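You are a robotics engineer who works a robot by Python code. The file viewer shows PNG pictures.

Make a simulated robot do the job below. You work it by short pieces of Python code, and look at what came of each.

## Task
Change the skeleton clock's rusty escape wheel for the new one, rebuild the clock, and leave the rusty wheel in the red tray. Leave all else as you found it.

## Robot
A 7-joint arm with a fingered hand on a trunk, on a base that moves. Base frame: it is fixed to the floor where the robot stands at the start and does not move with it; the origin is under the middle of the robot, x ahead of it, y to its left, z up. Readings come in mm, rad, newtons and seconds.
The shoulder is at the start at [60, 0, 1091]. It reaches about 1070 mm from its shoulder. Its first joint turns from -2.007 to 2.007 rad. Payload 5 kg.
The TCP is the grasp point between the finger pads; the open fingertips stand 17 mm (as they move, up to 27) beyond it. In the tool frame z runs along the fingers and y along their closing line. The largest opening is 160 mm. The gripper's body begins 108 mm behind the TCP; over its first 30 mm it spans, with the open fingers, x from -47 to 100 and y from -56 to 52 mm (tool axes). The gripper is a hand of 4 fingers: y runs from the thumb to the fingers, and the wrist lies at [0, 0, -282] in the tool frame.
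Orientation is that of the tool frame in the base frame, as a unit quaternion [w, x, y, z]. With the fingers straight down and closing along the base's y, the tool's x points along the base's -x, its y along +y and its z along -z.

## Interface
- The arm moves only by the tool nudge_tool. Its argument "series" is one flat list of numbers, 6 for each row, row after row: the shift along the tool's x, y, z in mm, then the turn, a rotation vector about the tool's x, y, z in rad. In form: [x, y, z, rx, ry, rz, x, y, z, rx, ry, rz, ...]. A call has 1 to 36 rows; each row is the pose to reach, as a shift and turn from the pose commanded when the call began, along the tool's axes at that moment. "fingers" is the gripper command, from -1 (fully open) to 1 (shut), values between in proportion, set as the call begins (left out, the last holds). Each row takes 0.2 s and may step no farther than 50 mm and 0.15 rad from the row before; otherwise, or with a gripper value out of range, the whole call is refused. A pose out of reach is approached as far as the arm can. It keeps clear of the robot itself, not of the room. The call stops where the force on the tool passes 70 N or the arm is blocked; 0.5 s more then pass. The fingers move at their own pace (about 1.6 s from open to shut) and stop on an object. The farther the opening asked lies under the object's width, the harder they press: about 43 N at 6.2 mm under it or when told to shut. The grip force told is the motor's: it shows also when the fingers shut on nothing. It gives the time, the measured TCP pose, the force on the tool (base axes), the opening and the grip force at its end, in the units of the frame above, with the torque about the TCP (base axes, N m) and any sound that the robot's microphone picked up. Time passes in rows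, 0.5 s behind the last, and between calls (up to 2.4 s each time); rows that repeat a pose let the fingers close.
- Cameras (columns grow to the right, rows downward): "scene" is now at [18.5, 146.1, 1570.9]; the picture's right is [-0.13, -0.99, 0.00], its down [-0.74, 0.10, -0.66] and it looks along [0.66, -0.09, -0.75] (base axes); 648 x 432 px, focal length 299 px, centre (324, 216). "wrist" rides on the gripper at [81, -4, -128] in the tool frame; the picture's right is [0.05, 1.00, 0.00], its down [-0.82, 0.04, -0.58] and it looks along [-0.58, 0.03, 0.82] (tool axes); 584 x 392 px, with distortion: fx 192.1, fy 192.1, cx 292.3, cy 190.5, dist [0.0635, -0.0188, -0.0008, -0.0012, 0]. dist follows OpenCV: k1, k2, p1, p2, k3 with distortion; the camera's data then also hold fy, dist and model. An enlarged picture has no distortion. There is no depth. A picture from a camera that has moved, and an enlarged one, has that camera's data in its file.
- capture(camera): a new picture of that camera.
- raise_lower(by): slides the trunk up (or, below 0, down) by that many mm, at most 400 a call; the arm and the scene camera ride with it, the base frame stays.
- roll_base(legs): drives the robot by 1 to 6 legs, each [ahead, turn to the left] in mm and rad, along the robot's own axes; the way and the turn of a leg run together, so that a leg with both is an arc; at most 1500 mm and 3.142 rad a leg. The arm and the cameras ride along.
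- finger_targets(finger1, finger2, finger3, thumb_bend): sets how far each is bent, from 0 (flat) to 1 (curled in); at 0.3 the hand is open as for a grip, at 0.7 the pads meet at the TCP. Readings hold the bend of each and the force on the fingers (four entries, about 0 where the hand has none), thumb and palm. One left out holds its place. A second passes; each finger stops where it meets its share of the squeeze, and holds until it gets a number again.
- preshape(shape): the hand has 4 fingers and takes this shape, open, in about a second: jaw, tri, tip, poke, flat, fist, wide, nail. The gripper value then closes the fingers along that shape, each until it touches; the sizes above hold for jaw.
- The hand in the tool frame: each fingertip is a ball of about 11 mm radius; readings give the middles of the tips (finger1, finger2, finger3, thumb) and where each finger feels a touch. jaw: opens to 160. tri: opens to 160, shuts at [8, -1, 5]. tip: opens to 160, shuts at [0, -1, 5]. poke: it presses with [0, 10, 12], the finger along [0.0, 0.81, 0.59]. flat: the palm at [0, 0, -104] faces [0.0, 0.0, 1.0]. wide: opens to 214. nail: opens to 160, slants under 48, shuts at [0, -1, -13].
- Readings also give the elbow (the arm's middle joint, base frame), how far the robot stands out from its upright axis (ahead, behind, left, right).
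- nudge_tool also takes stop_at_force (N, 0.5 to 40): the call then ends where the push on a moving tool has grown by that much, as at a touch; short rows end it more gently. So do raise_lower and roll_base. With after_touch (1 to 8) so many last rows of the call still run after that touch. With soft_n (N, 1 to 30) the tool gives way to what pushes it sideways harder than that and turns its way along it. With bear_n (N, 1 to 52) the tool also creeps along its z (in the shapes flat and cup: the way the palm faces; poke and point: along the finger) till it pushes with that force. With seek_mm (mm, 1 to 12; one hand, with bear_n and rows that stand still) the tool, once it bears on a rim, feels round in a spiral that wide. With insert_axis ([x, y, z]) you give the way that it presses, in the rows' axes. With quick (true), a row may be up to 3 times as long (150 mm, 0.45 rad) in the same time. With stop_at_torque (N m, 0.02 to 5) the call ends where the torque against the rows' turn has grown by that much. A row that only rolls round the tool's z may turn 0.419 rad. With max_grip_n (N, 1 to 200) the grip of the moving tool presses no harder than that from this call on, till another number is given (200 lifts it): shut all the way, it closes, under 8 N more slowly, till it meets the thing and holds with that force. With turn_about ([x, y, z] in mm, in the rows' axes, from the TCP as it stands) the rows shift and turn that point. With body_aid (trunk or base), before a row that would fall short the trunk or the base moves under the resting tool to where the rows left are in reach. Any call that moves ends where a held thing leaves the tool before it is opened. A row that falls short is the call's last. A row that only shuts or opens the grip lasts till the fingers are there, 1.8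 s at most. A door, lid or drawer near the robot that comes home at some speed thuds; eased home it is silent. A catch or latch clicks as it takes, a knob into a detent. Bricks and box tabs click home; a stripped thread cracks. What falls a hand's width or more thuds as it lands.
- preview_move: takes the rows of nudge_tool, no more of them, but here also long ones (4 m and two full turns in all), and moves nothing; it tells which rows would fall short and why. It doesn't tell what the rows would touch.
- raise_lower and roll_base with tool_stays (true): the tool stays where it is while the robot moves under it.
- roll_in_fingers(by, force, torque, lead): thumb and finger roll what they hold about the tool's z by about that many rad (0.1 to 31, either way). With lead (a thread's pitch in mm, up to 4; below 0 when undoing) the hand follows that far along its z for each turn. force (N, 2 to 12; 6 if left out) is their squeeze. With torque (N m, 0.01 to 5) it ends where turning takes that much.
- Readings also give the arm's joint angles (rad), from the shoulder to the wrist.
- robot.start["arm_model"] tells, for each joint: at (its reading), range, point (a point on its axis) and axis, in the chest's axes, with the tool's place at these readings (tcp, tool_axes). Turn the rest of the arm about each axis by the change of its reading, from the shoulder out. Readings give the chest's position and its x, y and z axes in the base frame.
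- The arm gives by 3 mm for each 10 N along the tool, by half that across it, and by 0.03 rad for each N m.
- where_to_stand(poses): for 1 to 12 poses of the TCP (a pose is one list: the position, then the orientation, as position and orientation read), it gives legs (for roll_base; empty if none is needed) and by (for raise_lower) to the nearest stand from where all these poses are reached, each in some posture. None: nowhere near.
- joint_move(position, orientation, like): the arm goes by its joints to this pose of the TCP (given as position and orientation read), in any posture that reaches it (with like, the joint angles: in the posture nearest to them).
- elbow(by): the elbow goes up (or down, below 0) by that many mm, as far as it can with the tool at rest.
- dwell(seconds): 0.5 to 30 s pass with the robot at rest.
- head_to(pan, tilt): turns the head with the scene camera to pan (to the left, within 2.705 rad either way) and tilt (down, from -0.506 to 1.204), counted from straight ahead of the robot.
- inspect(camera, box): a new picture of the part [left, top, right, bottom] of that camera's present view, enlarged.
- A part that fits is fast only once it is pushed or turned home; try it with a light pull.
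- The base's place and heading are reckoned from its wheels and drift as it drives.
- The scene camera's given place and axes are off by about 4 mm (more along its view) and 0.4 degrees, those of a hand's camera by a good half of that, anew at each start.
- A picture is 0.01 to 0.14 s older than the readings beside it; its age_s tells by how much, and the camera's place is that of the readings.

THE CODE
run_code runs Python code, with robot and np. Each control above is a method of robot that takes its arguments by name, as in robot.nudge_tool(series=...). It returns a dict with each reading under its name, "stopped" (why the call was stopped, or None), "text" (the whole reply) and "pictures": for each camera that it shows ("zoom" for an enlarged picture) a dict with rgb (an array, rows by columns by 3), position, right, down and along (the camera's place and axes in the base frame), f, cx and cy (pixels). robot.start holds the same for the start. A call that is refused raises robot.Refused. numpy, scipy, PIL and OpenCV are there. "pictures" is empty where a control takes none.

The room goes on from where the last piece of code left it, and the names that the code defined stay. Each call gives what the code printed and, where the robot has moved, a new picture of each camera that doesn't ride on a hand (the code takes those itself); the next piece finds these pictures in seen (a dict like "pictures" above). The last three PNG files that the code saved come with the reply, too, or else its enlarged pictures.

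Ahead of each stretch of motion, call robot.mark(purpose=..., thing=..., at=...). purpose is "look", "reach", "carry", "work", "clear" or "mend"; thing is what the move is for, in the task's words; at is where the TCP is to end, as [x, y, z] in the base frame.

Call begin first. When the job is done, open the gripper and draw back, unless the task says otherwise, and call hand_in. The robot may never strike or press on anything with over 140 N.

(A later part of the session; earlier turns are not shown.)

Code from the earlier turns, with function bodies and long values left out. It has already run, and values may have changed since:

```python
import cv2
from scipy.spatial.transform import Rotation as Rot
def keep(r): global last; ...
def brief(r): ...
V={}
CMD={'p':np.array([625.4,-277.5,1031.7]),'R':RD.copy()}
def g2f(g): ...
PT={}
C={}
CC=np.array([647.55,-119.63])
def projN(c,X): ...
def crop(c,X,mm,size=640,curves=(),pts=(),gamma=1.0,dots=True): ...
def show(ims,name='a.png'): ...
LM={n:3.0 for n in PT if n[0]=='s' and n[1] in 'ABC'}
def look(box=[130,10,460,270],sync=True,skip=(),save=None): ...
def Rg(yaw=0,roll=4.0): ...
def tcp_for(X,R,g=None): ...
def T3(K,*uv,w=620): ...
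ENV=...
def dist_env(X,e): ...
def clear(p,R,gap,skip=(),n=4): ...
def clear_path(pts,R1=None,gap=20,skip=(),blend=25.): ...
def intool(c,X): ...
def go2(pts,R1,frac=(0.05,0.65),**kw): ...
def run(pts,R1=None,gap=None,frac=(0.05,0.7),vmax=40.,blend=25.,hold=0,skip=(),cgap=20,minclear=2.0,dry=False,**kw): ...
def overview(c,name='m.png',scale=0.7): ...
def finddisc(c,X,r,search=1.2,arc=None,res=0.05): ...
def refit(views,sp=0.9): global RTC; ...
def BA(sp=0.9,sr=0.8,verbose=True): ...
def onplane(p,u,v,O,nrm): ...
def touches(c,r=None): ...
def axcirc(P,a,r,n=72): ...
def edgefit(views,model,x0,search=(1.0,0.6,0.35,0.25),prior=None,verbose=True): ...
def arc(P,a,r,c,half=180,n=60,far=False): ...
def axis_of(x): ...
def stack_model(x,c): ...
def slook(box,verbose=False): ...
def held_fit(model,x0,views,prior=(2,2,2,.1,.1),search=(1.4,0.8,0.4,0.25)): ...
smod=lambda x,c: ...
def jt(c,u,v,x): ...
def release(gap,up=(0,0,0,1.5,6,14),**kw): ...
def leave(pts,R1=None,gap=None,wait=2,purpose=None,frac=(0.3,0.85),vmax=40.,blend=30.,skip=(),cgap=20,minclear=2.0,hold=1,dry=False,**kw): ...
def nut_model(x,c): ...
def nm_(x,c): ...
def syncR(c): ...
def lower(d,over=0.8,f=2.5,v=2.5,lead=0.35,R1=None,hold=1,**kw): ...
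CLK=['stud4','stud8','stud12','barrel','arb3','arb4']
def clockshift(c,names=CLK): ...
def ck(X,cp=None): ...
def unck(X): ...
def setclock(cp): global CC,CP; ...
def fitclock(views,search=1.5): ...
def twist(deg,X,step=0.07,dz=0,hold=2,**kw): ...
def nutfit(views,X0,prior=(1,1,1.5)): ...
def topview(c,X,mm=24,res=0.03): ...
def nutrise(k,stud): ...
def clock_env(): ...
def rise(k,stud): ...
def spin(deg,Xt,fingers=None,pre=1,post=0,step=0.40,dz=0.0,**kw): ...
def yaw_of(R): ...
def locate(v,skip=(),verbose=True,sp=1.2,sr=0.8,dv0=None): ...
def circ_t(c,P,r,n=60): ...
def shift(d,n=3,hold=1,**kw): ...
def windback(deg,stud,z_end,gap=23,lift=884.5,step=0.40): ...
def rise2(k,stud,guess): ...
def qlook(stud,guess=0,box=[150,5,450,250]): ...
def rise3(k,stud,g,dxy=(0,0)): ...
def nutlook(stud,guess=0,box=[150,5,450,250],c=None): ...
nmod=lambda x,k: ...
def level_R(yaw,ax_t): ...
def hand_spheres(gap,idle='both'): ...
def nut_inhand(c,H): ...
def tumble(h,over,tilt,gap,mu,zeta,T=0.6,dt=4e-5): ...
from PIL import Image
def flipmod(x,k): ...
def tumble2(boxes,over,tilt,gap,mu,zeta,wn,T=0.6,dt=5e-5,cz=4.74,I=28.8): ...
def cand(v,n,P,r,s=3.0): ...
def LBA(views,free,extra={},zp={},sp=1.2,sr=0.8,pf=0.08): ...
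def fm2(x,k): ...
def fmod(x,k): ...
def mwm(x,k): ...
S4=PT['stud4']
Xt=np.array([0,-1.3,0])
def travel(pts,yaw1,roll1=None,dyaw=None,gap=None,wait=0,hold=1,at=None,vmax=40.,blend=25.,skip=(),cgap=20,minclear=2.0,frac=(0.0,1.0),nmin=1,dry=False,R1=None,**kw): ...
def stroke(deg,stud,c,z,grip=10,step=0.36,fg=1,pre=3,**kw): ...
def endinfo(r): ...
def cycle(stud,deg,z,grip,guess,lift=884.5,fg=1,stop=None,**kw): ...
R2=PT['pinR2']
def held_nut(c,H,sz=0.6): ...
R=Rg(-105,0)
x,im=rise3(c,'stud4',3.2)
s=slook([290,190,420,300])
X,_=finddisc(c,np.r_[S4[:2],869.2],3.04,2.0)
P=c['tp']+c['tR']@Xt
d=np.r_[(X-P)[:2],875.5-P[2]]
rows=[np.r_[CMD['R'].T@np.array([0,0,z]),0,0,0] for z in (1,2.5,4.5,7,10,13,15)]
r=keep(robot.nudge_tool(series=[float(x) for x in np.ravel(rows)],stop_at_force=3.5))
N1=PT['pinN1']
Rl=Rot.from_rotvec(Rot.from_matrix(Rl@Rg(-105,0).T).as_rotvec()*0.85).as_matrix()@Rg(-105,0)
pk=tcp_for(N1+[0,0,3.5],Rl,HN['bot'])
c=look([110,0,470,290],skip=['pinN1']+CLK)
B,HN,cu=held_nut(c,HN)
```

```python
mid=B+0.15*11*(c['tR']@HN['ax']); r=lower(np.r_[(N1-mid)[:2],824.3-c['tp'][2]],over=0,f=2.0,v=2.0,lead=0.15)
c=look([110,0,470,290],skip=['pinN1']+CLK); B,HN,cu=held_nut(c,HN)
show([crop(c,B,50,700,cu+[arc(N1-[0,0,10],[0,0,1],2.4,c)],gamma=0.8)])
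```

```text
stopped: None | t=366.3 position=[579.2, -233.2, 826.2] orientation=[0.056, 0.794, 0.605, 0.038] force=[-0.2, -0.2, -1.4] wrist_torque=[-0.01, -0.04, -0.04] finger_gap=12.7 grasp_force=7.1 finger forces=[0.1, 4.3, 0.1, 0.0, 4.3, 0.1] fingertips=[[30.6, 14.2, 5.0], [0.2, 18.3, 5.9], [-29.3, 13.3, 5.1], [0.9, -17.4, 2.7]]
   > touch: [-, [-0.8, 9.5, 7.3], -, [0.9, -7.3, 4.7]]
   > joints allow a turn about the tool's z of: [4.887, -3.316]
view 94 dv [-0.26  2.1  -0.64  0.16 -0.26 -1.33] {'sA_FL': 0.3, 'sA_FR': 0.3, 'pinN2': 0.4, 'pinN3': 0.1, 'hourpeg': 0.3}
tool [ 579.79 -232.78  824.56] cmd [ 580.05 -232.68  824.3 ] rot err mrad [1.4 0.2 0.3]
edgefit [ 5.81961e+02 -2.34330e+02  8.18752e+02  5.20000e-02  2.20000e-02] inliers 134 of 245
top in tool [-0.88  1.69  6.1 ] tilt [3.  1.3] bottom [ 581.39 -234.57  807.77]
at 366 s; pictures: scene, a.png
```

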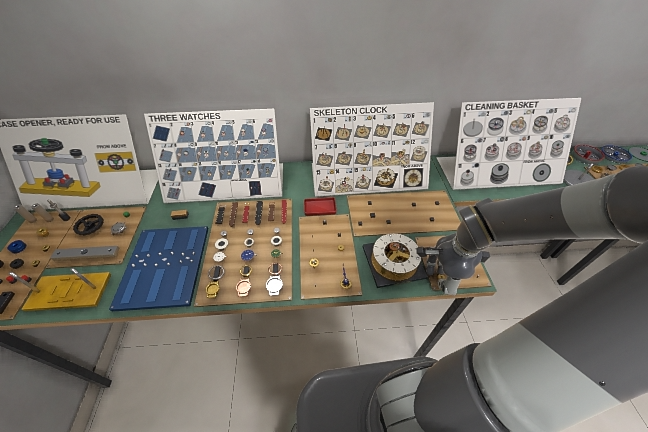

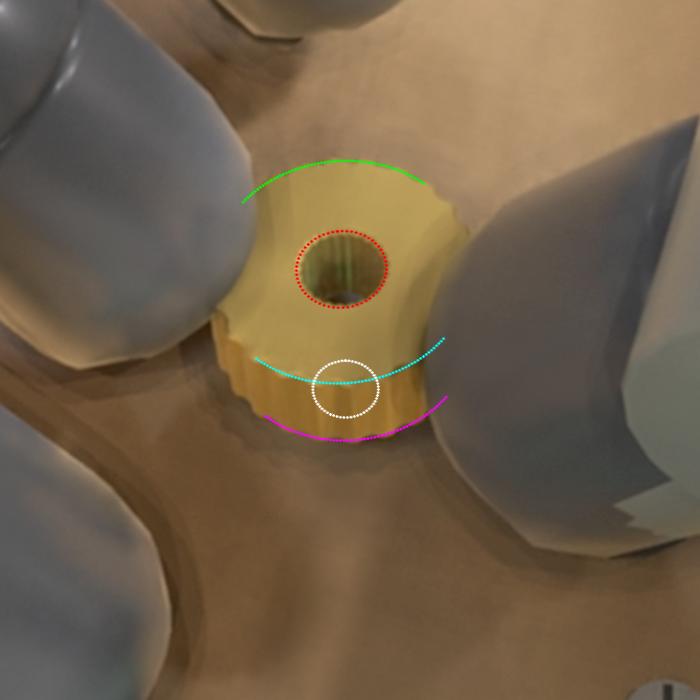

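```python
BL={'d1':(878,-254),'d2':(874,-337),'d3':(805,-292),'bc':(849,-100),'b12':(905,-103),'b8':(818,-52),'b4':(812,-145)}
ims=[]; seenb={}
for n,(x_,y_) in BL.items():
    P=np.array([x_,y_,808.]); L=[]
    for v,k in C.items():
        if v not in V: continue
        d=P-k['position']
        if d@k['along']<30: continue
        u=projN(k,P)[0]
        if 70<u[0]<k['rgb'].shape[1]-70 and 70<u[1]<k['rgb'].shape[0]-70:
            q=k['rgb'][int(u[1])-40:int(u[1])+40,int(u[0])-40:int(u[0])+40].reshape(-1,3).astype(float)
            wood=np.mean((q[:,0]-q[:,2]>40)); dark=np.mean(q.max(1)<90)
            if wood>0.2 and dark>0.02: L.append((round(np.linalg.norm(d)/k['f'],3),str(v),v))
    L.sort(key=lambda t:t[0]); seenb[n]=[l[2] for l in L]; print(n,[l[:2] for l in L[:14]])
```

```text
d1 [(np.float64(0.351), '9'), (np.float64(0.369), '1'), (np.float64(0.421), '0'), (np.float64(0.612), 's0')]
d2 [(np.float64(0.372), '57'), (np.float64(0.421), '0'), (np.float64(0.629), 's0')]
d3 [(np.float64(0.199), '5'), (np.float64(0.208), '8'), (np.float64(0.208), '61'), (np.float64(0.291), '92'), (np.float64(0.38), '0'), (np.float64(0.596), 's0'), (np.float64(0.596), 'sg'), (np.float64(0.596), 'sg2')]
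bc [(np.float64(0.255), '76'), (np.float64(0.263), '86'), (np.float64(0.278), '73'), (np.float64(0.304), '2'), (np.float64(0.313), '9'), (np.float64(0.334), '1'), (np.float64(0.433), '0'), (np.float64(0.575), 's0'), (np.float64(0.575), 's1'), (np.float64(0.575), 's1b'), (np.float64(0.575), 'sg'), (np.float64(0.575), 'sg2'), (np.float64(0.575), 's54'), (np.float64(0.576), 's52')]
b12 [(np.float64(0.265), '55'), (np.float64(0.371), '1'), (np.float64(0.463), '0'), (np.float64(0.596), 's0'), (np.float64(0.596), 's1'), (np.float64(0.596), 's90')]
b8 [(np.float64(0.271), '29'), (np.float64(0.29), '2'), (np.float64(0.298), '9'), (np.float64(0.305), '13'), (np.float64(0.32), '1'), (np.float64(0.32), '1b'), (np.float64(0.435), '0'), (np.float64(0.559), 's0'), (np.float64(0.559), 's1'), (np.float64(0.559), 'sg'), (np.float64(0.559), 'sg2'), (np.float64(0.559), 's49'), (np.float64(0.559), 's52'), (np.float64(0.559), 's54')]
b4 [(np.float64(0.233), '50'), (np.float64(0.246), '73'), (np.float64(0.277), '2'), (np.float64(0.278), 'g4'), (np.float64(0.279), 'g3'), (np.float64(0.288), '9'), (np.float64(0.292), '29'), (np.float64(0.294), '13'), (np.float64(0.295), '19'), (np.float64(0.295), '25'), (np.float64(0.295), 'g'), (np.float64(0.31), '1'), (np.float64(0.31), '1b'), (np.float64(0.401), '0')]
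at 366 s; pictures: none, as the robot has not moved
```

```python
YB=np.radians(-3.33)
def boxm(x,k,n=14):
    cx,cy,h,wx,wy=x[:5]; a=x[5] if len(x)>5 else YB; ex=np.array([np.cos(a),np.sin(a),0]); ey=np.array([-np.sin(a),np.cos(a),0]); P=np.array([cx,cy,h])
    cs=[P+sx*wx*ex+sy*wy*ey for sx,sy in ((1,1),(-1,1),(-1,-1),(1,-1))]; nr=[ey,-ex,-ey,ex]; t=np.linspace(0.12,0.88,n)[:,None]; out=[]; dn=np.array([0,0,802.5-h])
    for i in range(4):
        A,B_=cs[i],cs[(i+1)%4]; out.append(A+(B_-A)*t)
        vis=(k['position']-(A+B_)/2)@nr[i]>0; visp=(k['position']-A)@nr[i-1]>0
        if vis: out.append(A+dn+(B_-A)*t)
        if vis!=visp: out.append(A+dn*t)
    return out
sB=slook([350,175,470,250]); sv_=sB['v']
ims=[]; BF={}
for n,vs in (('d3',[5,8,61]),('d1',[9,1,sv_]),('d2',[57,sv_]),('bc',[76,86,73,2]),('b12',[55,1,sv_]),('b8',[29,2,9,74]),('b4',[50,73,74,2])):
    for v in vs:
        k=C[v]; im=crop(k,np.r_[BL[n],808],36,220,boxm([*BL[n],810.5,5,5],k,6),gamma=0.7)['im']; cv2.putText(im,f'{n} {v}',(4,16),0,0.5,(255,255,0),1); ims.append(im)
while len(ims)%7: ims.append(np.zeros_like(ims[0]))
Image.fromarray(np.vstack([np.hstack(ims[i:i+7]) for i in range(0,len(ims),7)])).save('a.png')
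```

```text
at 366 s; pictures: a.png
```

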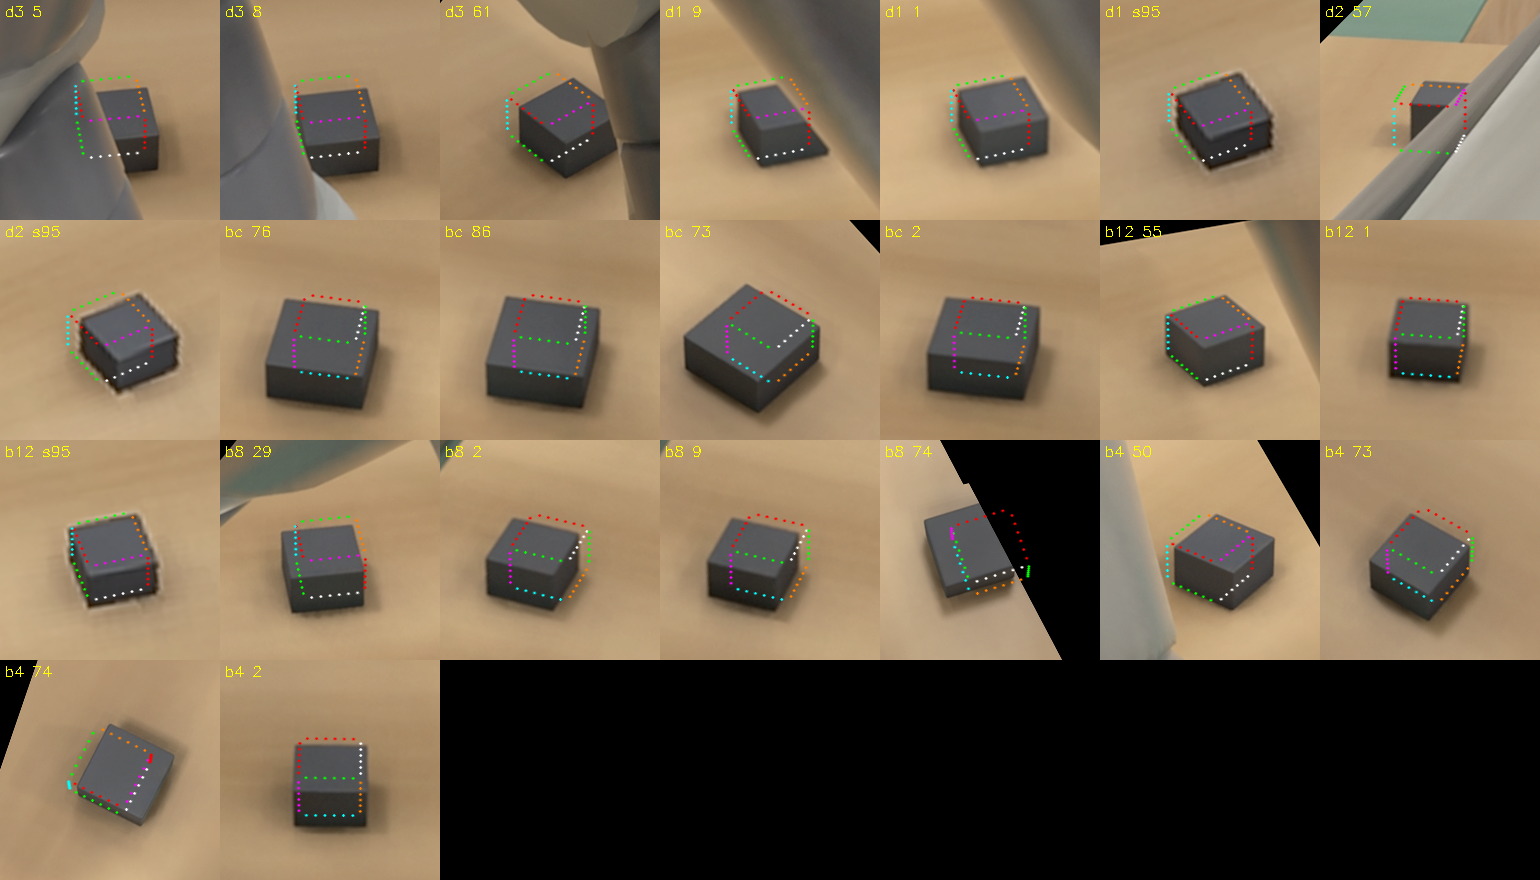

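```python
for n,vs,g in (('bc',[76,86,73,2],[846.5,-99.3,810.5,8,8]),('b12',[55,1],[904,-103.5,810.5,6,6]),('b8',[29,2,9],[815.5,-50,810.5,6,6]),('b4',[50,73,74,2],[810.5,-145.5,810.5,6,6])):
    BF[n]=edgefit([C[v] for v in vs],boxm,g,search=(1.6,1.0,0.6,0.4),prior=[3,3,1,.5,.5])
syncR(c)
R=Rg(-170,0); pk=np.r_[CC,859.6]-R@np.array([0,-1.0,0])
robot.mark(purpose='reach',thing='dial',at=pk.round(1).tolist())
travel([CMD['p']+[0,0,30],CMD['p']+[4,6,52]],-115,2,gap=25,wait=2,hold=0,frac=(0.4,1.0),cgap=25,skip=('pinN1','base'))
ENV['nutC']=('cyl',*N1[:2],9.3,802,813.6)
travel([[610,-190,895],pk+[0,0,35],pk+[0,0,14]],-170,0,gap=156,cgap=156,hold=2,vmax=25,frac=(0,0.8))
c=look([60,0,520,300],skip=['pinN1','arb4','arb3']); syncR(c); overview(c,'m.png',0.5)
```

```text
edgefit [844.923 -99.469 810.687   7.802   7.868] inliers 358 of 453
edgefit [ 903.813 -103.053  810.331    5.853    5.858] inliers 214 of 229
edgefit [815.39  -50.02  810.262   5.891   5.842] inliers 316 of 341
Traceback (most recent call last):
  File "code133", line 3, in <module>
    BF[n]=edgefit([C[v] for v in vs],boxm,g,search=(1.6,1.0,0.6,0.4),prior=[3,3,1,.5,.5])
          ~~~~~~~^^^^^^^^^^^^^^^^^^^^^^^^^^^^^^^^^^^^^^^^^^^^^^^^^^^^^^^^^^^^^^^^^^^^^^^^
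  File "code46", line 24, in edgefit
    s=least_squares(res,x,loss='cauchy',f_scale=1.0); x=s.x
  File "code46", line 21, in res
    for vi,ci,q,nr,ok in T: out.append((((projN(views[vi],M[vi][ci])-q)*nr).sum(1)*ok)/0.8)
                                                          ~~~~~^^^^
IndexError: list index out of range
at 366 s; pictures: none, as the robot has not moved
```

```python
try: BF['b4']=edgefit([C[v] for v in (50,73)],boxm,[810,-145.5,810.5,6,6],search=(1.6,1.0,0.6,0.4),prior=[3,3,1,.5,.5])
except Exception as e: print(e)
syncR(c)
R=Rg(-170,0); pk=np.r_[CC,859.6]-R@np.array([0,-1.0,0])
robot.mark(purpose='reach',thing='dial',at=pk.round(1).tolist())
travel([CMD['p']+[0,0,30],CMD['p']+[4,6,52]],-115,2,gap=25,wait=2,hold=0,frac=(0.4,1.0),cgap=25,skip=('pinN1','base'))
ENV['nutC']=('cyl',*N1[:2],9.3,802,813.6)
travel([[610,-190,895],pk+[0,0,35],pk+[0,0,14]],-170,0,gap=156,cgap=156,hold=2,vmax=25,frac=(0,0.8))
c=look([60,0,520,300],skip=['pinN1','arb4','arb3']); syncR(c); overview(c,'m.png',0.5)
```

```text
edgefit [ 809.073 -144.864  810.586    5.851    5.859] inliers 195 of 229
5 rows; turn -10 clearance [(('finger', 'pinN2'), 17.3), (('finger', 'dial'), 18.6), (('finger', 'plate'), 22.0), (('finger', 'stud4'), 28.1)]
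stopped: None | t=368.6 position=[583.7, -228.4, 879.1] orientation=[0.014, 0.843, 0.538, 0.01] force=[-0.2, 0.1, -0.4] wrist_torque=[0.04, -0.02, 0.04] finger_gap=24.5 grasp_force=0.0 finger forces=[0.1, 0.0, 0.0, 0.0, 0.0, 0.0] fingertips=[[29.7, 22.5, 6.2], [-0.2, 22.4, 7.1], [-29.9, 22.8, 6.2], [0.0, -25.4, 3.5]]
   > joints allow a turn about the tool's z of: [3.316, -3.316]
12 rows; turn -55 clearance [(('thumb', 'dial'), 13.2), (('finger', 'dial'), 13.3), (('thumb', 'stud8'), 16.7), (('finger', 'stud4'), 32.7)]
stopped: None | t=371.1 position=[655.8, -121.9, 875.2] orientation=[0.0, 0.996, 0.089, 0.002] force=[0.9, -0.3, 0.4] wrist_torque=[0.05, 0.0, 0.02] finger_gap=155.2 grasp_force=0.1 finger forces=[0.0, 0.0, 0.0, 0.1, 0.1, 0.0] fingertips=[[30.2, 88.7, 6.9], [0.3, 89.2, 5.0], [-30.6, 87.8, 7.3], [0.0, -89.8, 4.5]]
   > mean force: [0.16, 0.32, 0.08]
   > joints allow a turn about the tool's z of: [4.189, -4.538]
view 96 dv [ 0.33  0.97  0.61  2.38 -1.11 -2.05] {'sA_BL': 0.8, 'sA_FL': 0.7, 'pinR2': 0.7, 'pinR3': 0.7, 'stud4': 0.9, 'stud8': 0.2, 'stud12': 0.5}
tool [ 656.36 -119.87  872.84] cmd [ 656.92 -120.57  873.6 ] rot err mrad [ 4.4 -1.   2.6]
at 371 s; pictures: scene, m.png
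```

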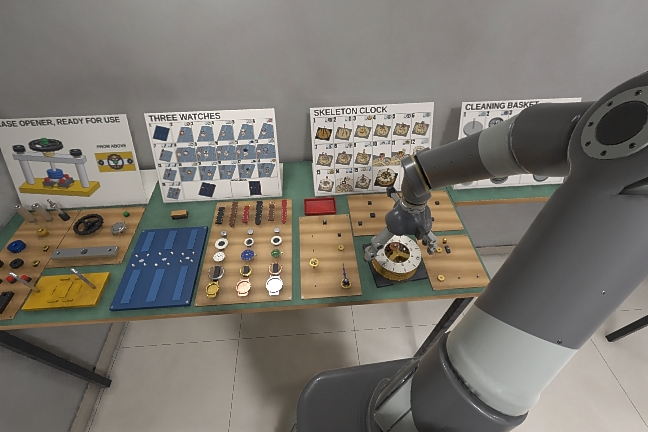

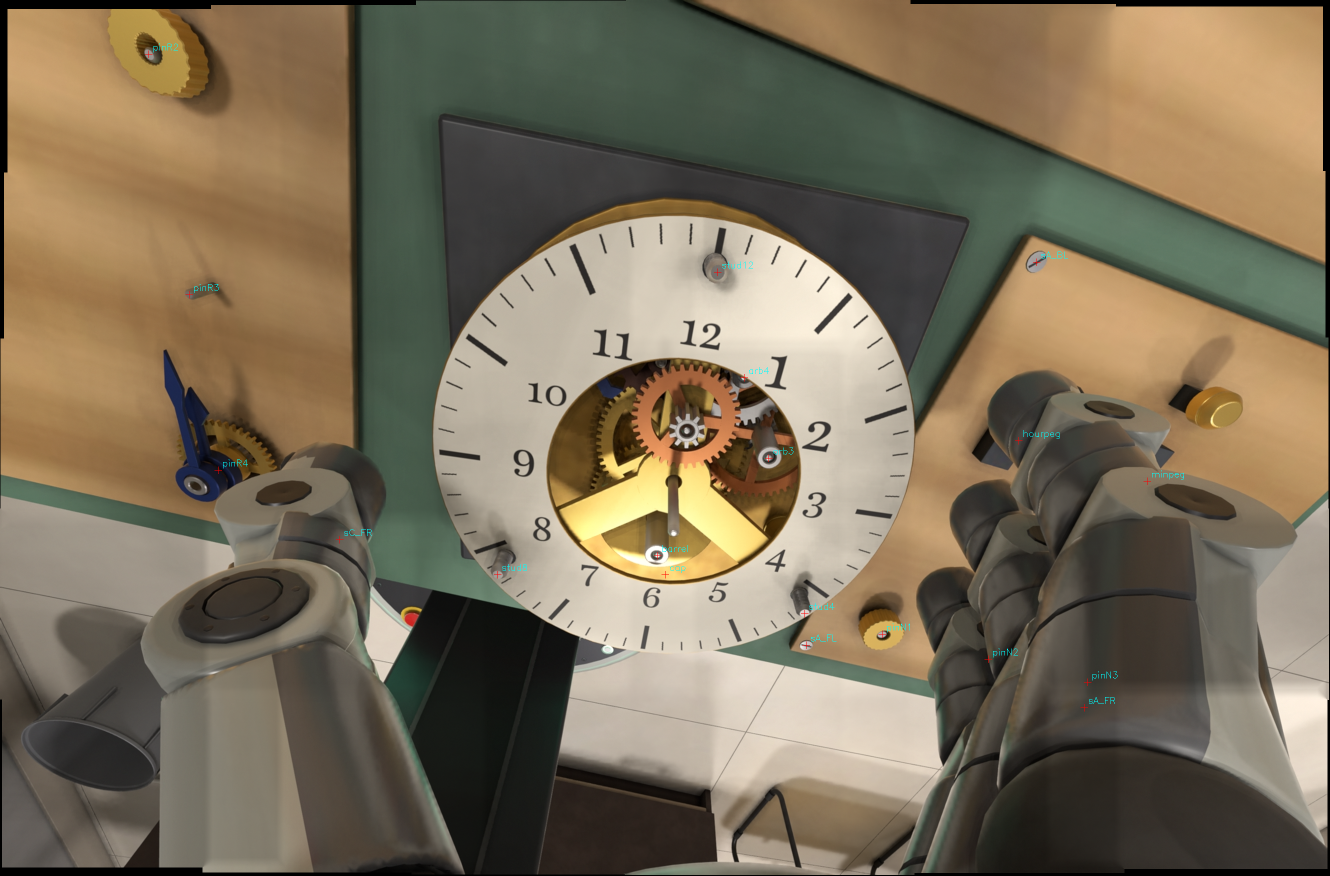

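```python
c96=c; k=locate(c['v'],skip=CLK+['pinN1','pinR2'])
for n in ('stud4','stud8','stud12','barrel','arb3'):
    X,s_=finddisc(k,PT[n],LM[n],1.5); print(n,None if X is None else (X-PT[n]).round(2),round(s_,2))
c=locate(c['v'],skip=['pinN1','pinR2','arb4']); C[96]=c
def dialm(x,k,ro=None,ri=None):
    P=np.array(x[:3]); a=axis_of(x); ro=ro or DR[0]; ri=ri or DR[1]
    return [arc(P,a,ro,k,175,n=300,far=True),arc(P,a,ri,k,120,n=150,far=True)]
x=edgefit([c],lambda x,k:dialm(np.r_[x[:2],855.64,0,0],k,x[2],x[3]),[*CC,67.75,35.2],search=(1.0,0.6,0.4)); DR=x[2:].copy(); D0=x[:2].copy(); print('dial centre - CC',(D0-CC).round(2))
ims=[crop(c,np.r_[PT[n][:2],858],18,400,[arc(np.r_[PT[n][:2],855.64],[0,0,1],2.7,c),arc(PT[n],[0,0,1],1.55,c)],gamma=0.9) for n in ('stud12','stud4','stud8')]
CMD['p']=c['tp'].copy(); syncR(c); R=Rg(-170,0.6); pk=np.r_[D0,859.4]-R@np.array([0,-1.0,0])
lower(pk-CMD['p'],over=0,f=3,v=5,hold=0,R1=R)
r=keep(robot.nudge_tool(series=[0]*18,fingers=1,max_grip_n=12)); brief(r)
c=look([60,0,520,300],skip=['pinN1','pinR2','arb4']); ims.append(crop(c,np.r_[CC,855],200,400,gamma=0.9)); show(ims); print(touches(c))
```

```text
view 96 dv [ 0.47  1.57  0.4   0.4  -0.28 -1.13] {'sA_BL': 0.8, 'sA_FL': 0.8, 'pinR3': 0.3}
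stud4 [0.25 0.25 0.  ] 0.56
stud8 [0.11 0.21 0.  ] 0.33
stud12 [0.1  0.36 0.  ] 0.28
barrel [0.33 0.77 0.  ] 0.35
arb3 [0.49 0.17 0.  ] 0.53
view 96 dv [ 0.34  1.11  0.52  1.74 -0.67 -1.8 ] {'sA_BL': 0.6, 'sA_FL': 0.9, 'pinR3': 0.7, 'stud4': 0.7, 'stud8': 0.2, 'stud12': 0.8, 'arb3': 2.5}
edgefit [ 656.307 -119.785   67.644   34.864] inliers 341 of 450
dial centre - CC [-0.44 -0.2 ]
stopped: None | t=372.3 position=[657.4, -122.2, 862.1] orientation=[0.003, 0.996, 0.089, 0.001] force=[0.3, 1.1, -0.6] wrist_torque=[0.01, -0.01, -0.02] finger_gap=155.2 grasp_force=0.0 finger forces=[0.0, 0.0, 0.0, 0.0, 0.0, 0.0] fingertips=[[30.2, 88.7, 6.9], [0.3, 89.2, 5.0], [-30.6, 87.8, 7.3], [0.0, -89.8, 4.5]]
   > joints allow a turn about the tool's z of: [4.014, -4.538]
stopped: None | t=374.2 position=[657.4, -122.2, 862.3] orientation=[0.003, 0.996, 0.089, 0.002] force=[-1.1, 0.8, 0.4] wrist_torque=[-0.02, 0.02, 0.0] finger_gap=123.9 grasp_force=12.0 finger forces=[0.1, 0.2, 0.3, 0.0, 2.1, 0.0] fingertips=[[29.9, 69.9, 6.0], [-0.3, 75.0, 5.3], [-30.4, 69.7, 6.7], [0.5, -75.8, 4.2]]
   > mean force: [-0.3, 0.19, 0.08]
   > touch: [-, -, -, [-0.1, -68.0, 3.6]]
   > joints allow a turn about the tool's z of: [4.014, -4.538]
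view 97 dv [ 0.25  2.99  0.2   2.65  0.   -0.17] {'sA_BL': 1.0, 'sA_FL': 0.6, 'pinR3': 0.3, 'stud4': 1.1, 'stud8': 0.3, 'stud12': 0.5, 'arb3': 2.9}
tool [ 656.56 -120.72  860.32] cmd [ 656.48 -120.77  859.41] rot err mrad [6.  1.1 2.8]
[[644.5, -53.8, 856.4]]
at 374 s; pictures: scene, a.png
```

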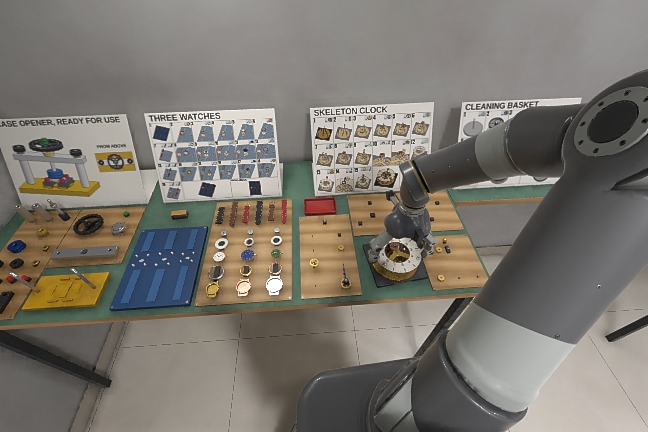

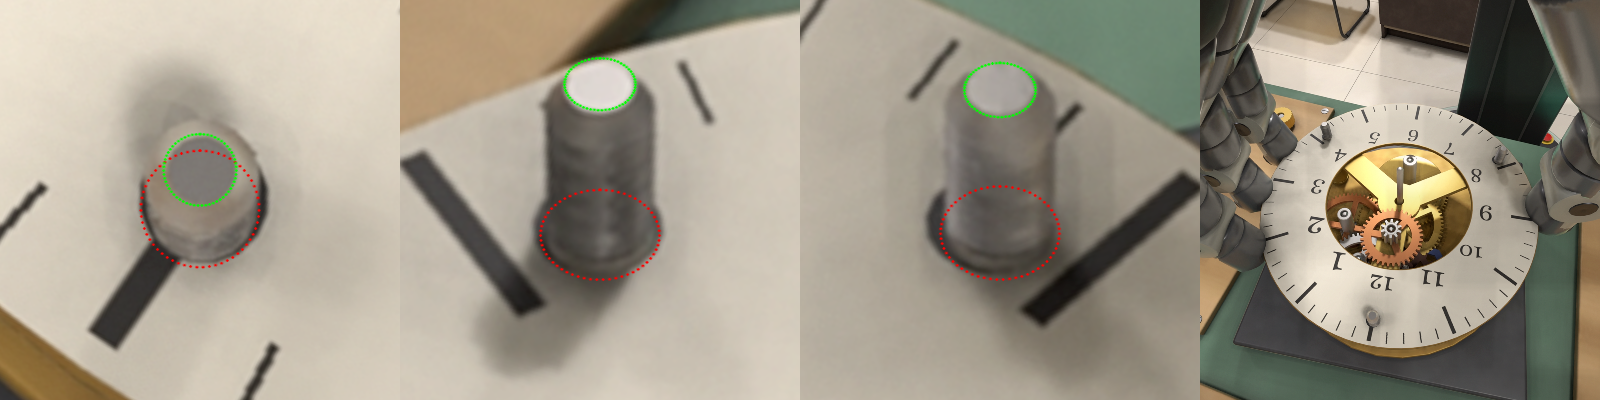

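```python
r=keep(robot.dwell(seconds=0.5)); brief(r); print([l for l in r['text'].split('\n') if l.startswith('bend')])
show([crop(c,np.array(c['tp']+c['tR']@np.array(p_,float)),50,500,gamma=0.8) for p_ in ((0,-70,5),(0,68,5),(30,62,5))])
```

```text
stopped: None | t=374.8 position=[657.4, -122.0, 862.1] orientation=[0.003, 0.996, 0.09, 0.0] force=[-0.3, 1.4, 0.3] wrist_torque=[0.01, -0.01, 0.04] finger_gap=120.3 grasp_force=11.7 finger forces=[3.4, 3.7, 3.3, 0.1, 11.4, 0.0] fingertips=[[30.0, 68.2, 6.4], [0.6, 72.4, 7.5], [-30.2, 67.5, 6.0], [-0.6, -74.5, 4.9]]
   > mean force: [-0.43, 1.4, 0.38]
   > touch: [[26.9, 60.6, 5.6], [-0.1, 67.3, 7.3], [-26.7, 60.6, 5.4], [-0.8, -67.9, 4.4]]
['bend: [0.41, 0.39, 0.41, 0.4]']
at 375 s; pictures: scene, a.png
```

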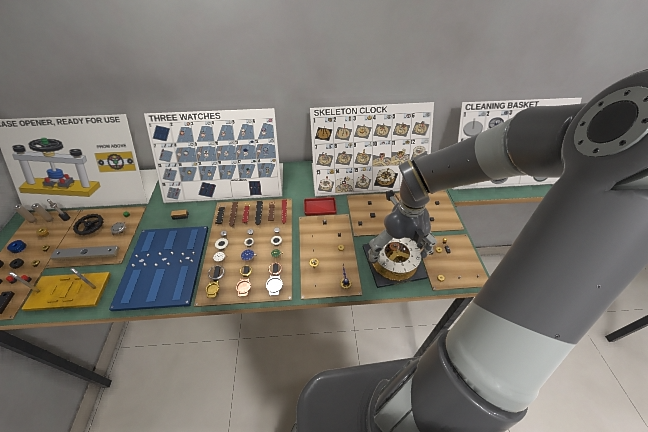

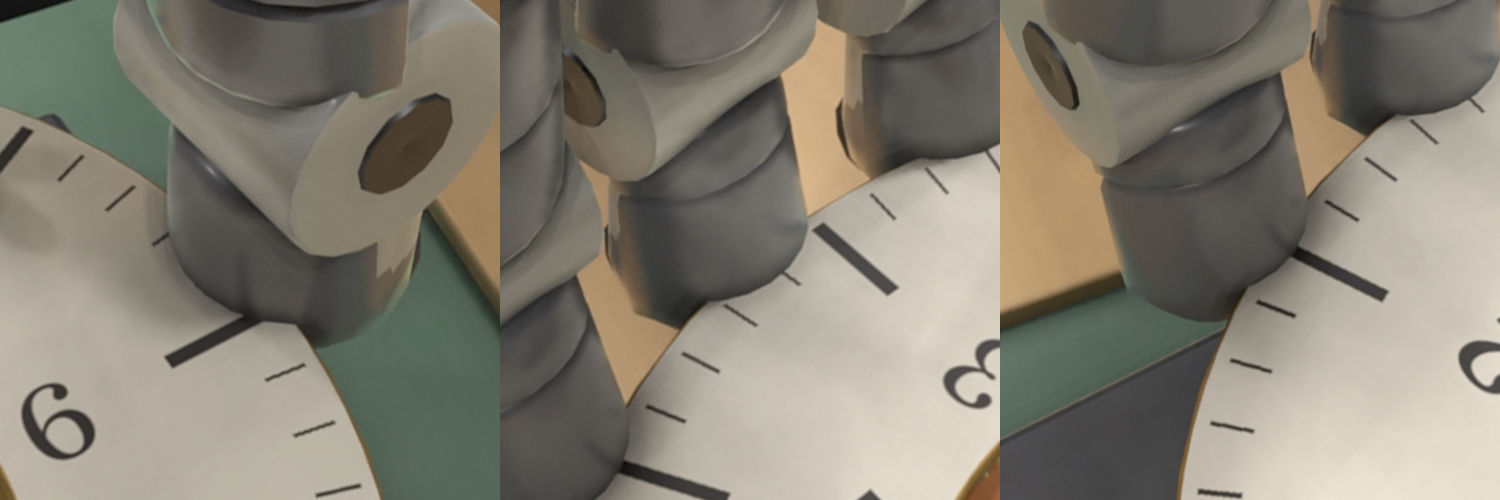

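```python
syncR(c); DP=np.array([629.,-265.,814.5])
robot.mark(purpose='carry',thing='dial (to rest on the pegs of the right board)',at=[629,-265,820.5])
rows=[np.r_[CMD['R'].T@np.array([0,0,z]),0,0,0] for z in (1,3,6,10,15,20,25,30,34,37,38)]
r=keep(robot.nudge_tool(series=[float(x) for x in np.ravel(rows)],stop_at_force=5)); CMD['p']=CMD['p']+[0,0,38]; brief(r)
c=look([60,0,520,300],skip=['pinN1','pinR2']+CLK); syncR(c)
def held_dial(c,H,prior=(2,2,1,.05,.05)):
    P=c['tp']+c['tR']@H['c']; a=c['tR']@H['ax']
    def md(x,k):
        cu=dialm(x,k); ok=[]
        Rt,pt=k['tR'],k['tp']; O=cu[0]; T=(dialm(np.r_[P,a[:2]/a[2]],k)[0]-pt)@Rt
        return [O[(T[:,0]>42)][np.argsort(T[T[:,0]>42,1])],O[(T[:,0]<-20)&(T[:,1]<48)][np.argsort(T[(T[:,0]<-20)&(T[:,1]<48),1])],cu[1],arc(np.array(x[:3]),axis_of(x),DR[1],k,50)]
    x=edgefit([c],md,np.r_[P,a[:2]/a[2]],search=(2.5,1.5,0.8,0.5,0.3),prior=prior)
    H2=dict(c=intool(c,x[:3]),ax=c['tR'].T@axis_of(x)); print('dial centre in tool',H2['c'].round(2),'tilt',np.degrees(x[3:]).round(2)); return x,H2,md(x,c)
x,HD,cu=held_dial(c,dict(c=np.array([0,-0.5,4.7]),ax=np.array([0,0,-1.])))
show([crop(c,x[:3],190,900,cu,gamma=0.9)])
```

```text
stopped: None | t=377.2 position=[656.3, -121.2, 899.9] orientation=[0.004, 0.996, 0.089, 0.001] force=[-0.1, -0.8, 0.0] wrist_torque=[-0.02, 0.06, 0.02] finger_gap=120.4 grasp_force=12.3 finger forces=[3.6, 3.9, 3.7, 0.0, 10.8, 0.0] fingertips=[[29.5, 68.3, 6.9], [0.6, 72.4, 7.5], [-30.2, 67.5, 6.0], [-0.6, -74.5, 4.9]]
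   > touch: [[27.5, 62.6, 6.2], [0.2, 67.7, 6.6], [-27.6, 61.9, 5.4], [0.0, -67.8, 3.7]]
   > joints allow a turn about the tool's z of: [1.92, -4.538]
view 98 dv [-0.06  1.8   0.42  0.03  0.03 -1.78] {'sA_BL': 0.3, 'pinR3': 0.3}
tool [ 655.73 -120.12  897.46] cmd [ 656.56 -120.72  898.32] rot err mrad [-4.1 -2.   1. ]
edgefit [ 6.55901e+02 -1.19677e+02  8.92830e+02  9.00000e-03 -1.00000e-03] inliers 244 of 398
dial centre in tool [ 0.24 -0.44  4.63] tilt [ 0.49 -0.04]
at 377 s; pictures: scene, a.png
```

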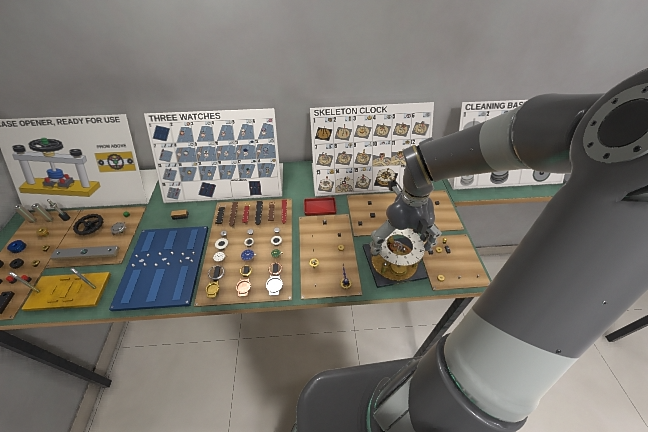

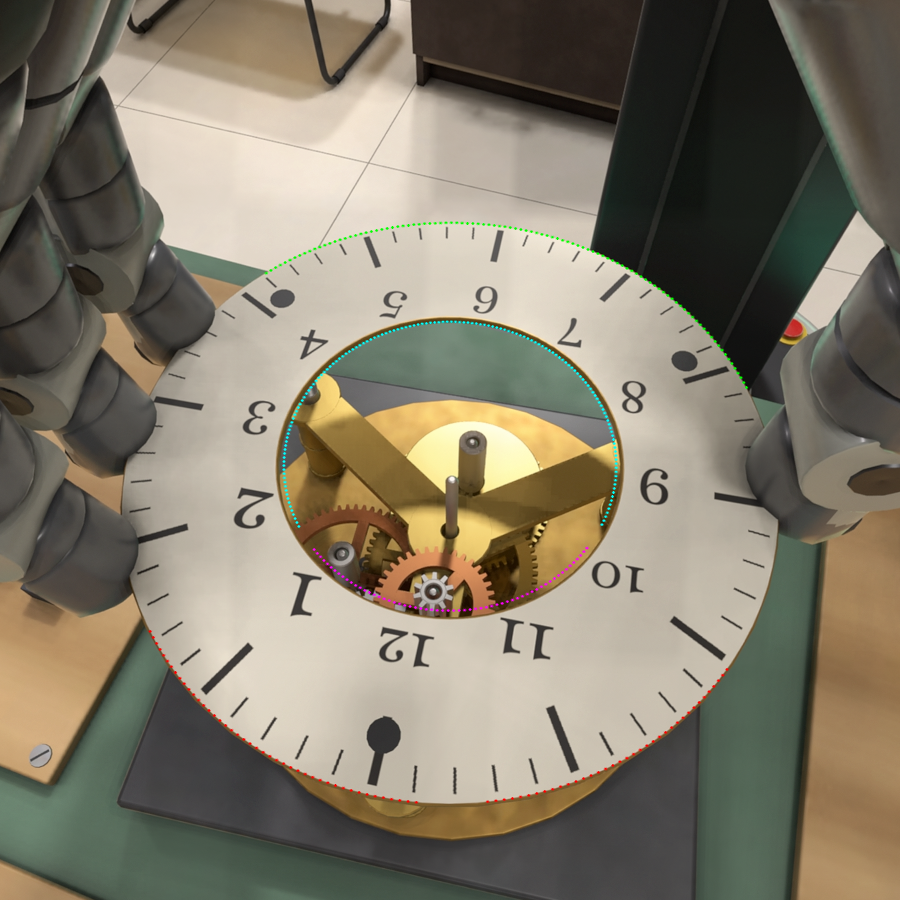

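```python
del ENV['dial']; ENV['bridge']=('cyl',*CC,66,816,853.7)
R=Rg(-255,0.5); pk=tcp_for([629,-265,816.0],R,HD['c'])
travel([pk+[3,12,78],pk+[0,0,40],pk+[0,0,6]],-255,0.5,cgap=122,hold=1,vmax=30,blend=40,frac=(0,0.8),skip=('base',))
c=look([40,0,540,300],skip=['pinN1','pinN2','hourpeg','minpeg','pinR2']+CLK); syncR(c); x,HD,cu=held_dial(c,HD); overview(c,'m.png',0.5)
```

```text
16 rows; turn -85 clearance [(('thumb', 'hourblk'), 1.0), (('finger', 'pinN2'), 8.5), (('thumb', 'nutA'), 11.6), (('thumb', 'stack'), 11.7)]
Traceback (most recent call last):
  File "code138", line 4, in <module>
    travel([pk+[3,12,78],pk+[0,0,40],pk+[0,0,6]],-255,0.5,cgap=122,hold=1,vmax=30,blend=40,frac=(0,0.8),skip=('base',))
    ~~~~~~^^^^^^^^^^^^^^^^^^^^^^^^^^^^^^^^^^^^^^^^^^^^^^^^^^^^^^^^^^^^^^^^^^^^^^^^^^^^^^^^^^^^^^^^^^^^^^^^^^^^^^^^^^^^^
AssertionError: too close
at 377 s; pictures: none, as the robot has not moved
```

```python
pk=tcp_for([635,-262.5,816.0],R,HD['c']); print(clear(pk,R,122,('base',)),clear(pk,R,145,('base',)))
robot.mark(purpose='carry',thing='dial (to rest on the pegs of the right board)',at=pk.round(1).tolist())
travel([pk+[3,12,78],pk+[0,0,40],pk+[0,0,6]],-255,0.5,cgap=122,hold=1,vmax=30,blend=40,frac=(0,0.8),skip=('base',))
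c=look([40,0,540,300],skip=['pinN1','pinN2','hourpeg','minpeg','pinR2']+CLK); syncR(c); x,HD,cu=held_dial(c,HD); overview(c,'m.png',0.5)
```

```text
[(('thumb', 'hourblk'), np.float64(2.0)), (('finger', 'pinN2'), np.float64(2.4)), (('finger', 'nutC'), np.float64(9.1)), (('finger', 'pinN1'), np.float64(16.4))] [(('finger', 'pinN2'), np.float64(11.4)), (('thumb', 'hourblk'), np.float64(12.7)), (('finger', 'nutC'), np.float64(20.0)), (('finger', 'pinN3'), np.float64(21.1))]
16 rows; turn -85 clearance [(('finger', 'pinN2'), 4.8), (('thumb', 'hourblk'), 5.1), (('finger', 'nutC'), 10.4), (('thumb', 'stack'), 14.0)]
stopped: None | t=380.5 position=[634.1, -264.5, 829.8] orientation=[0.006, 0.793, -0.609, -0.001] force=[-0.2, -0.2, -1.2] wrist_torque=[-0.03, 0.0, 0.03] finger_gap=120.5 grasp_force=12.2 finger forces=[3.6, 3.6, 4.0, 0.0, 10.9, 0.0] fingertips=[[29.5, 68.3, 6.9], [0.6, 72.4, 7.5], [-30.2, 67.5, 6.0], [-0.6, -74.5, 4.9]]
   > touch: [[26.8, 62.5, 6.7], [0.6, 67.2, 7.8], [-27.0, 62.2, 6.1], [-0.1, -68.3, 4.1]]
   > joints allow a turn about the tool's z of: [2.793, -5.76]
view 99 dv [ 0.48  1.58 -0.32 -0.21  0.05  0.04] {'sA_FL': 0.2, 'sA_FR': 0.3, 'pinN3': 0.4}
tool [ 634.74 -263.    828.2 ] cmd [ 634.55 -262.37  826.63] rot err mrad [-4.1 -0.5 -2.6]
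edgefit [ 6.35227e+02 -2.63226e+02  8.23510e+02 -1.00000e-03 -5.00000e-03] inliers 231 of 398
dial centre in tool [ 0.32 -0.46  4.69] tilt [-0.03 -0.31]
at 381 s; pictures: scene, m.png
```

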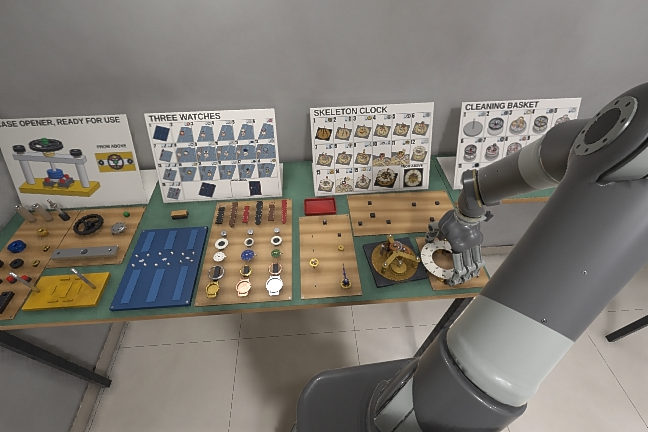

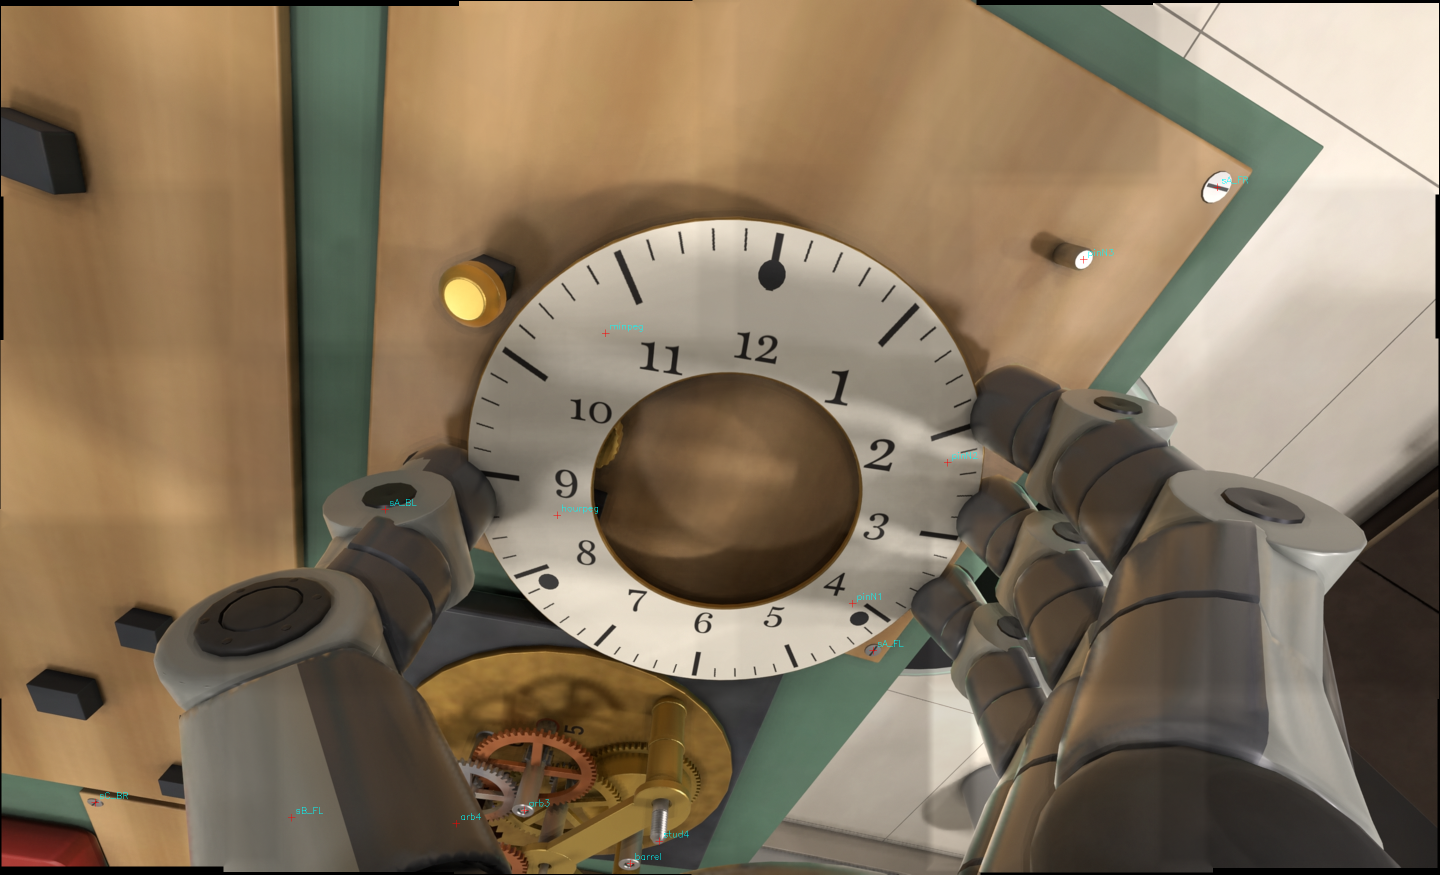

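```python
r=lower([-0.3,0.7,815.9-x[2]],over=0.9,f=2.0,v=2.2)
c=look([40,0,540,300],skip=['pinN1','pinN2','hourpeg','minpeg','pinR2']+CLK); syncR(c); x,HD,cu=held_dial(c,HD)
show([crop(c,x[:3],190,900,cu,gamma=0.9)])
```

```text
stopped: stopped in row 6: the force on the tool changed by as much as was asked; the commanded pose now lies on the row's line, as far along as the tool got | t=382.3 position=[633.4, -263.6, 823.5] orientation=[0.006, 0.793, -0.609, -0.001] force=[-0.4, 0.3, -0.1] wrist_torque=[0.03, 0.06, 0.01] finger_gap=120.5 grasp_force=12.2 finger forces=[3.8, 3.8, 4.6, 0.0, 11.2, 0.1] fingertips=[[29.5, 68.3, 6.9], [0.6, 74.1, 6.7], [-30.2, 67.5, 6.0], [-0.6, -74.5, 4.9]]
   > touch: [[27.0, 61.7, 6.7], [0.3, 66.6, 7.6], [-27.8, 62.6, 7.7], [-0.6, -67.6, 3.8]]
   > joints allow a turn about the tool's z of: [2.618, -5.76]
   > stopped in row 6: the force on the tool changed by as much as was asked; the commanded pose now lies on the row's line, as far along as the tool got
view 100 dv [ 1.41  1.94  0.51 -0.18  0.04 -0.35] {'sA_FL': 0.2, 'sA_FR': 0.3, 'pinN3': 0.2}
tool [ 634.31 -261.94  820.63] cmd [ 634.44 -262.3   819.69] rot err mrad [-0.5  1.2  1.3]
edgefit [ 6.34760e+02 -2.62172e+02  8.15882e+02  1.00000e-03 -6.00000e-03] inliers 232 of 398
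dial centre in tool [ 0.32 -0.43  4.74] tilt [ 0.04 -0.32]
at 382 s; pictures: scene, a.png
```

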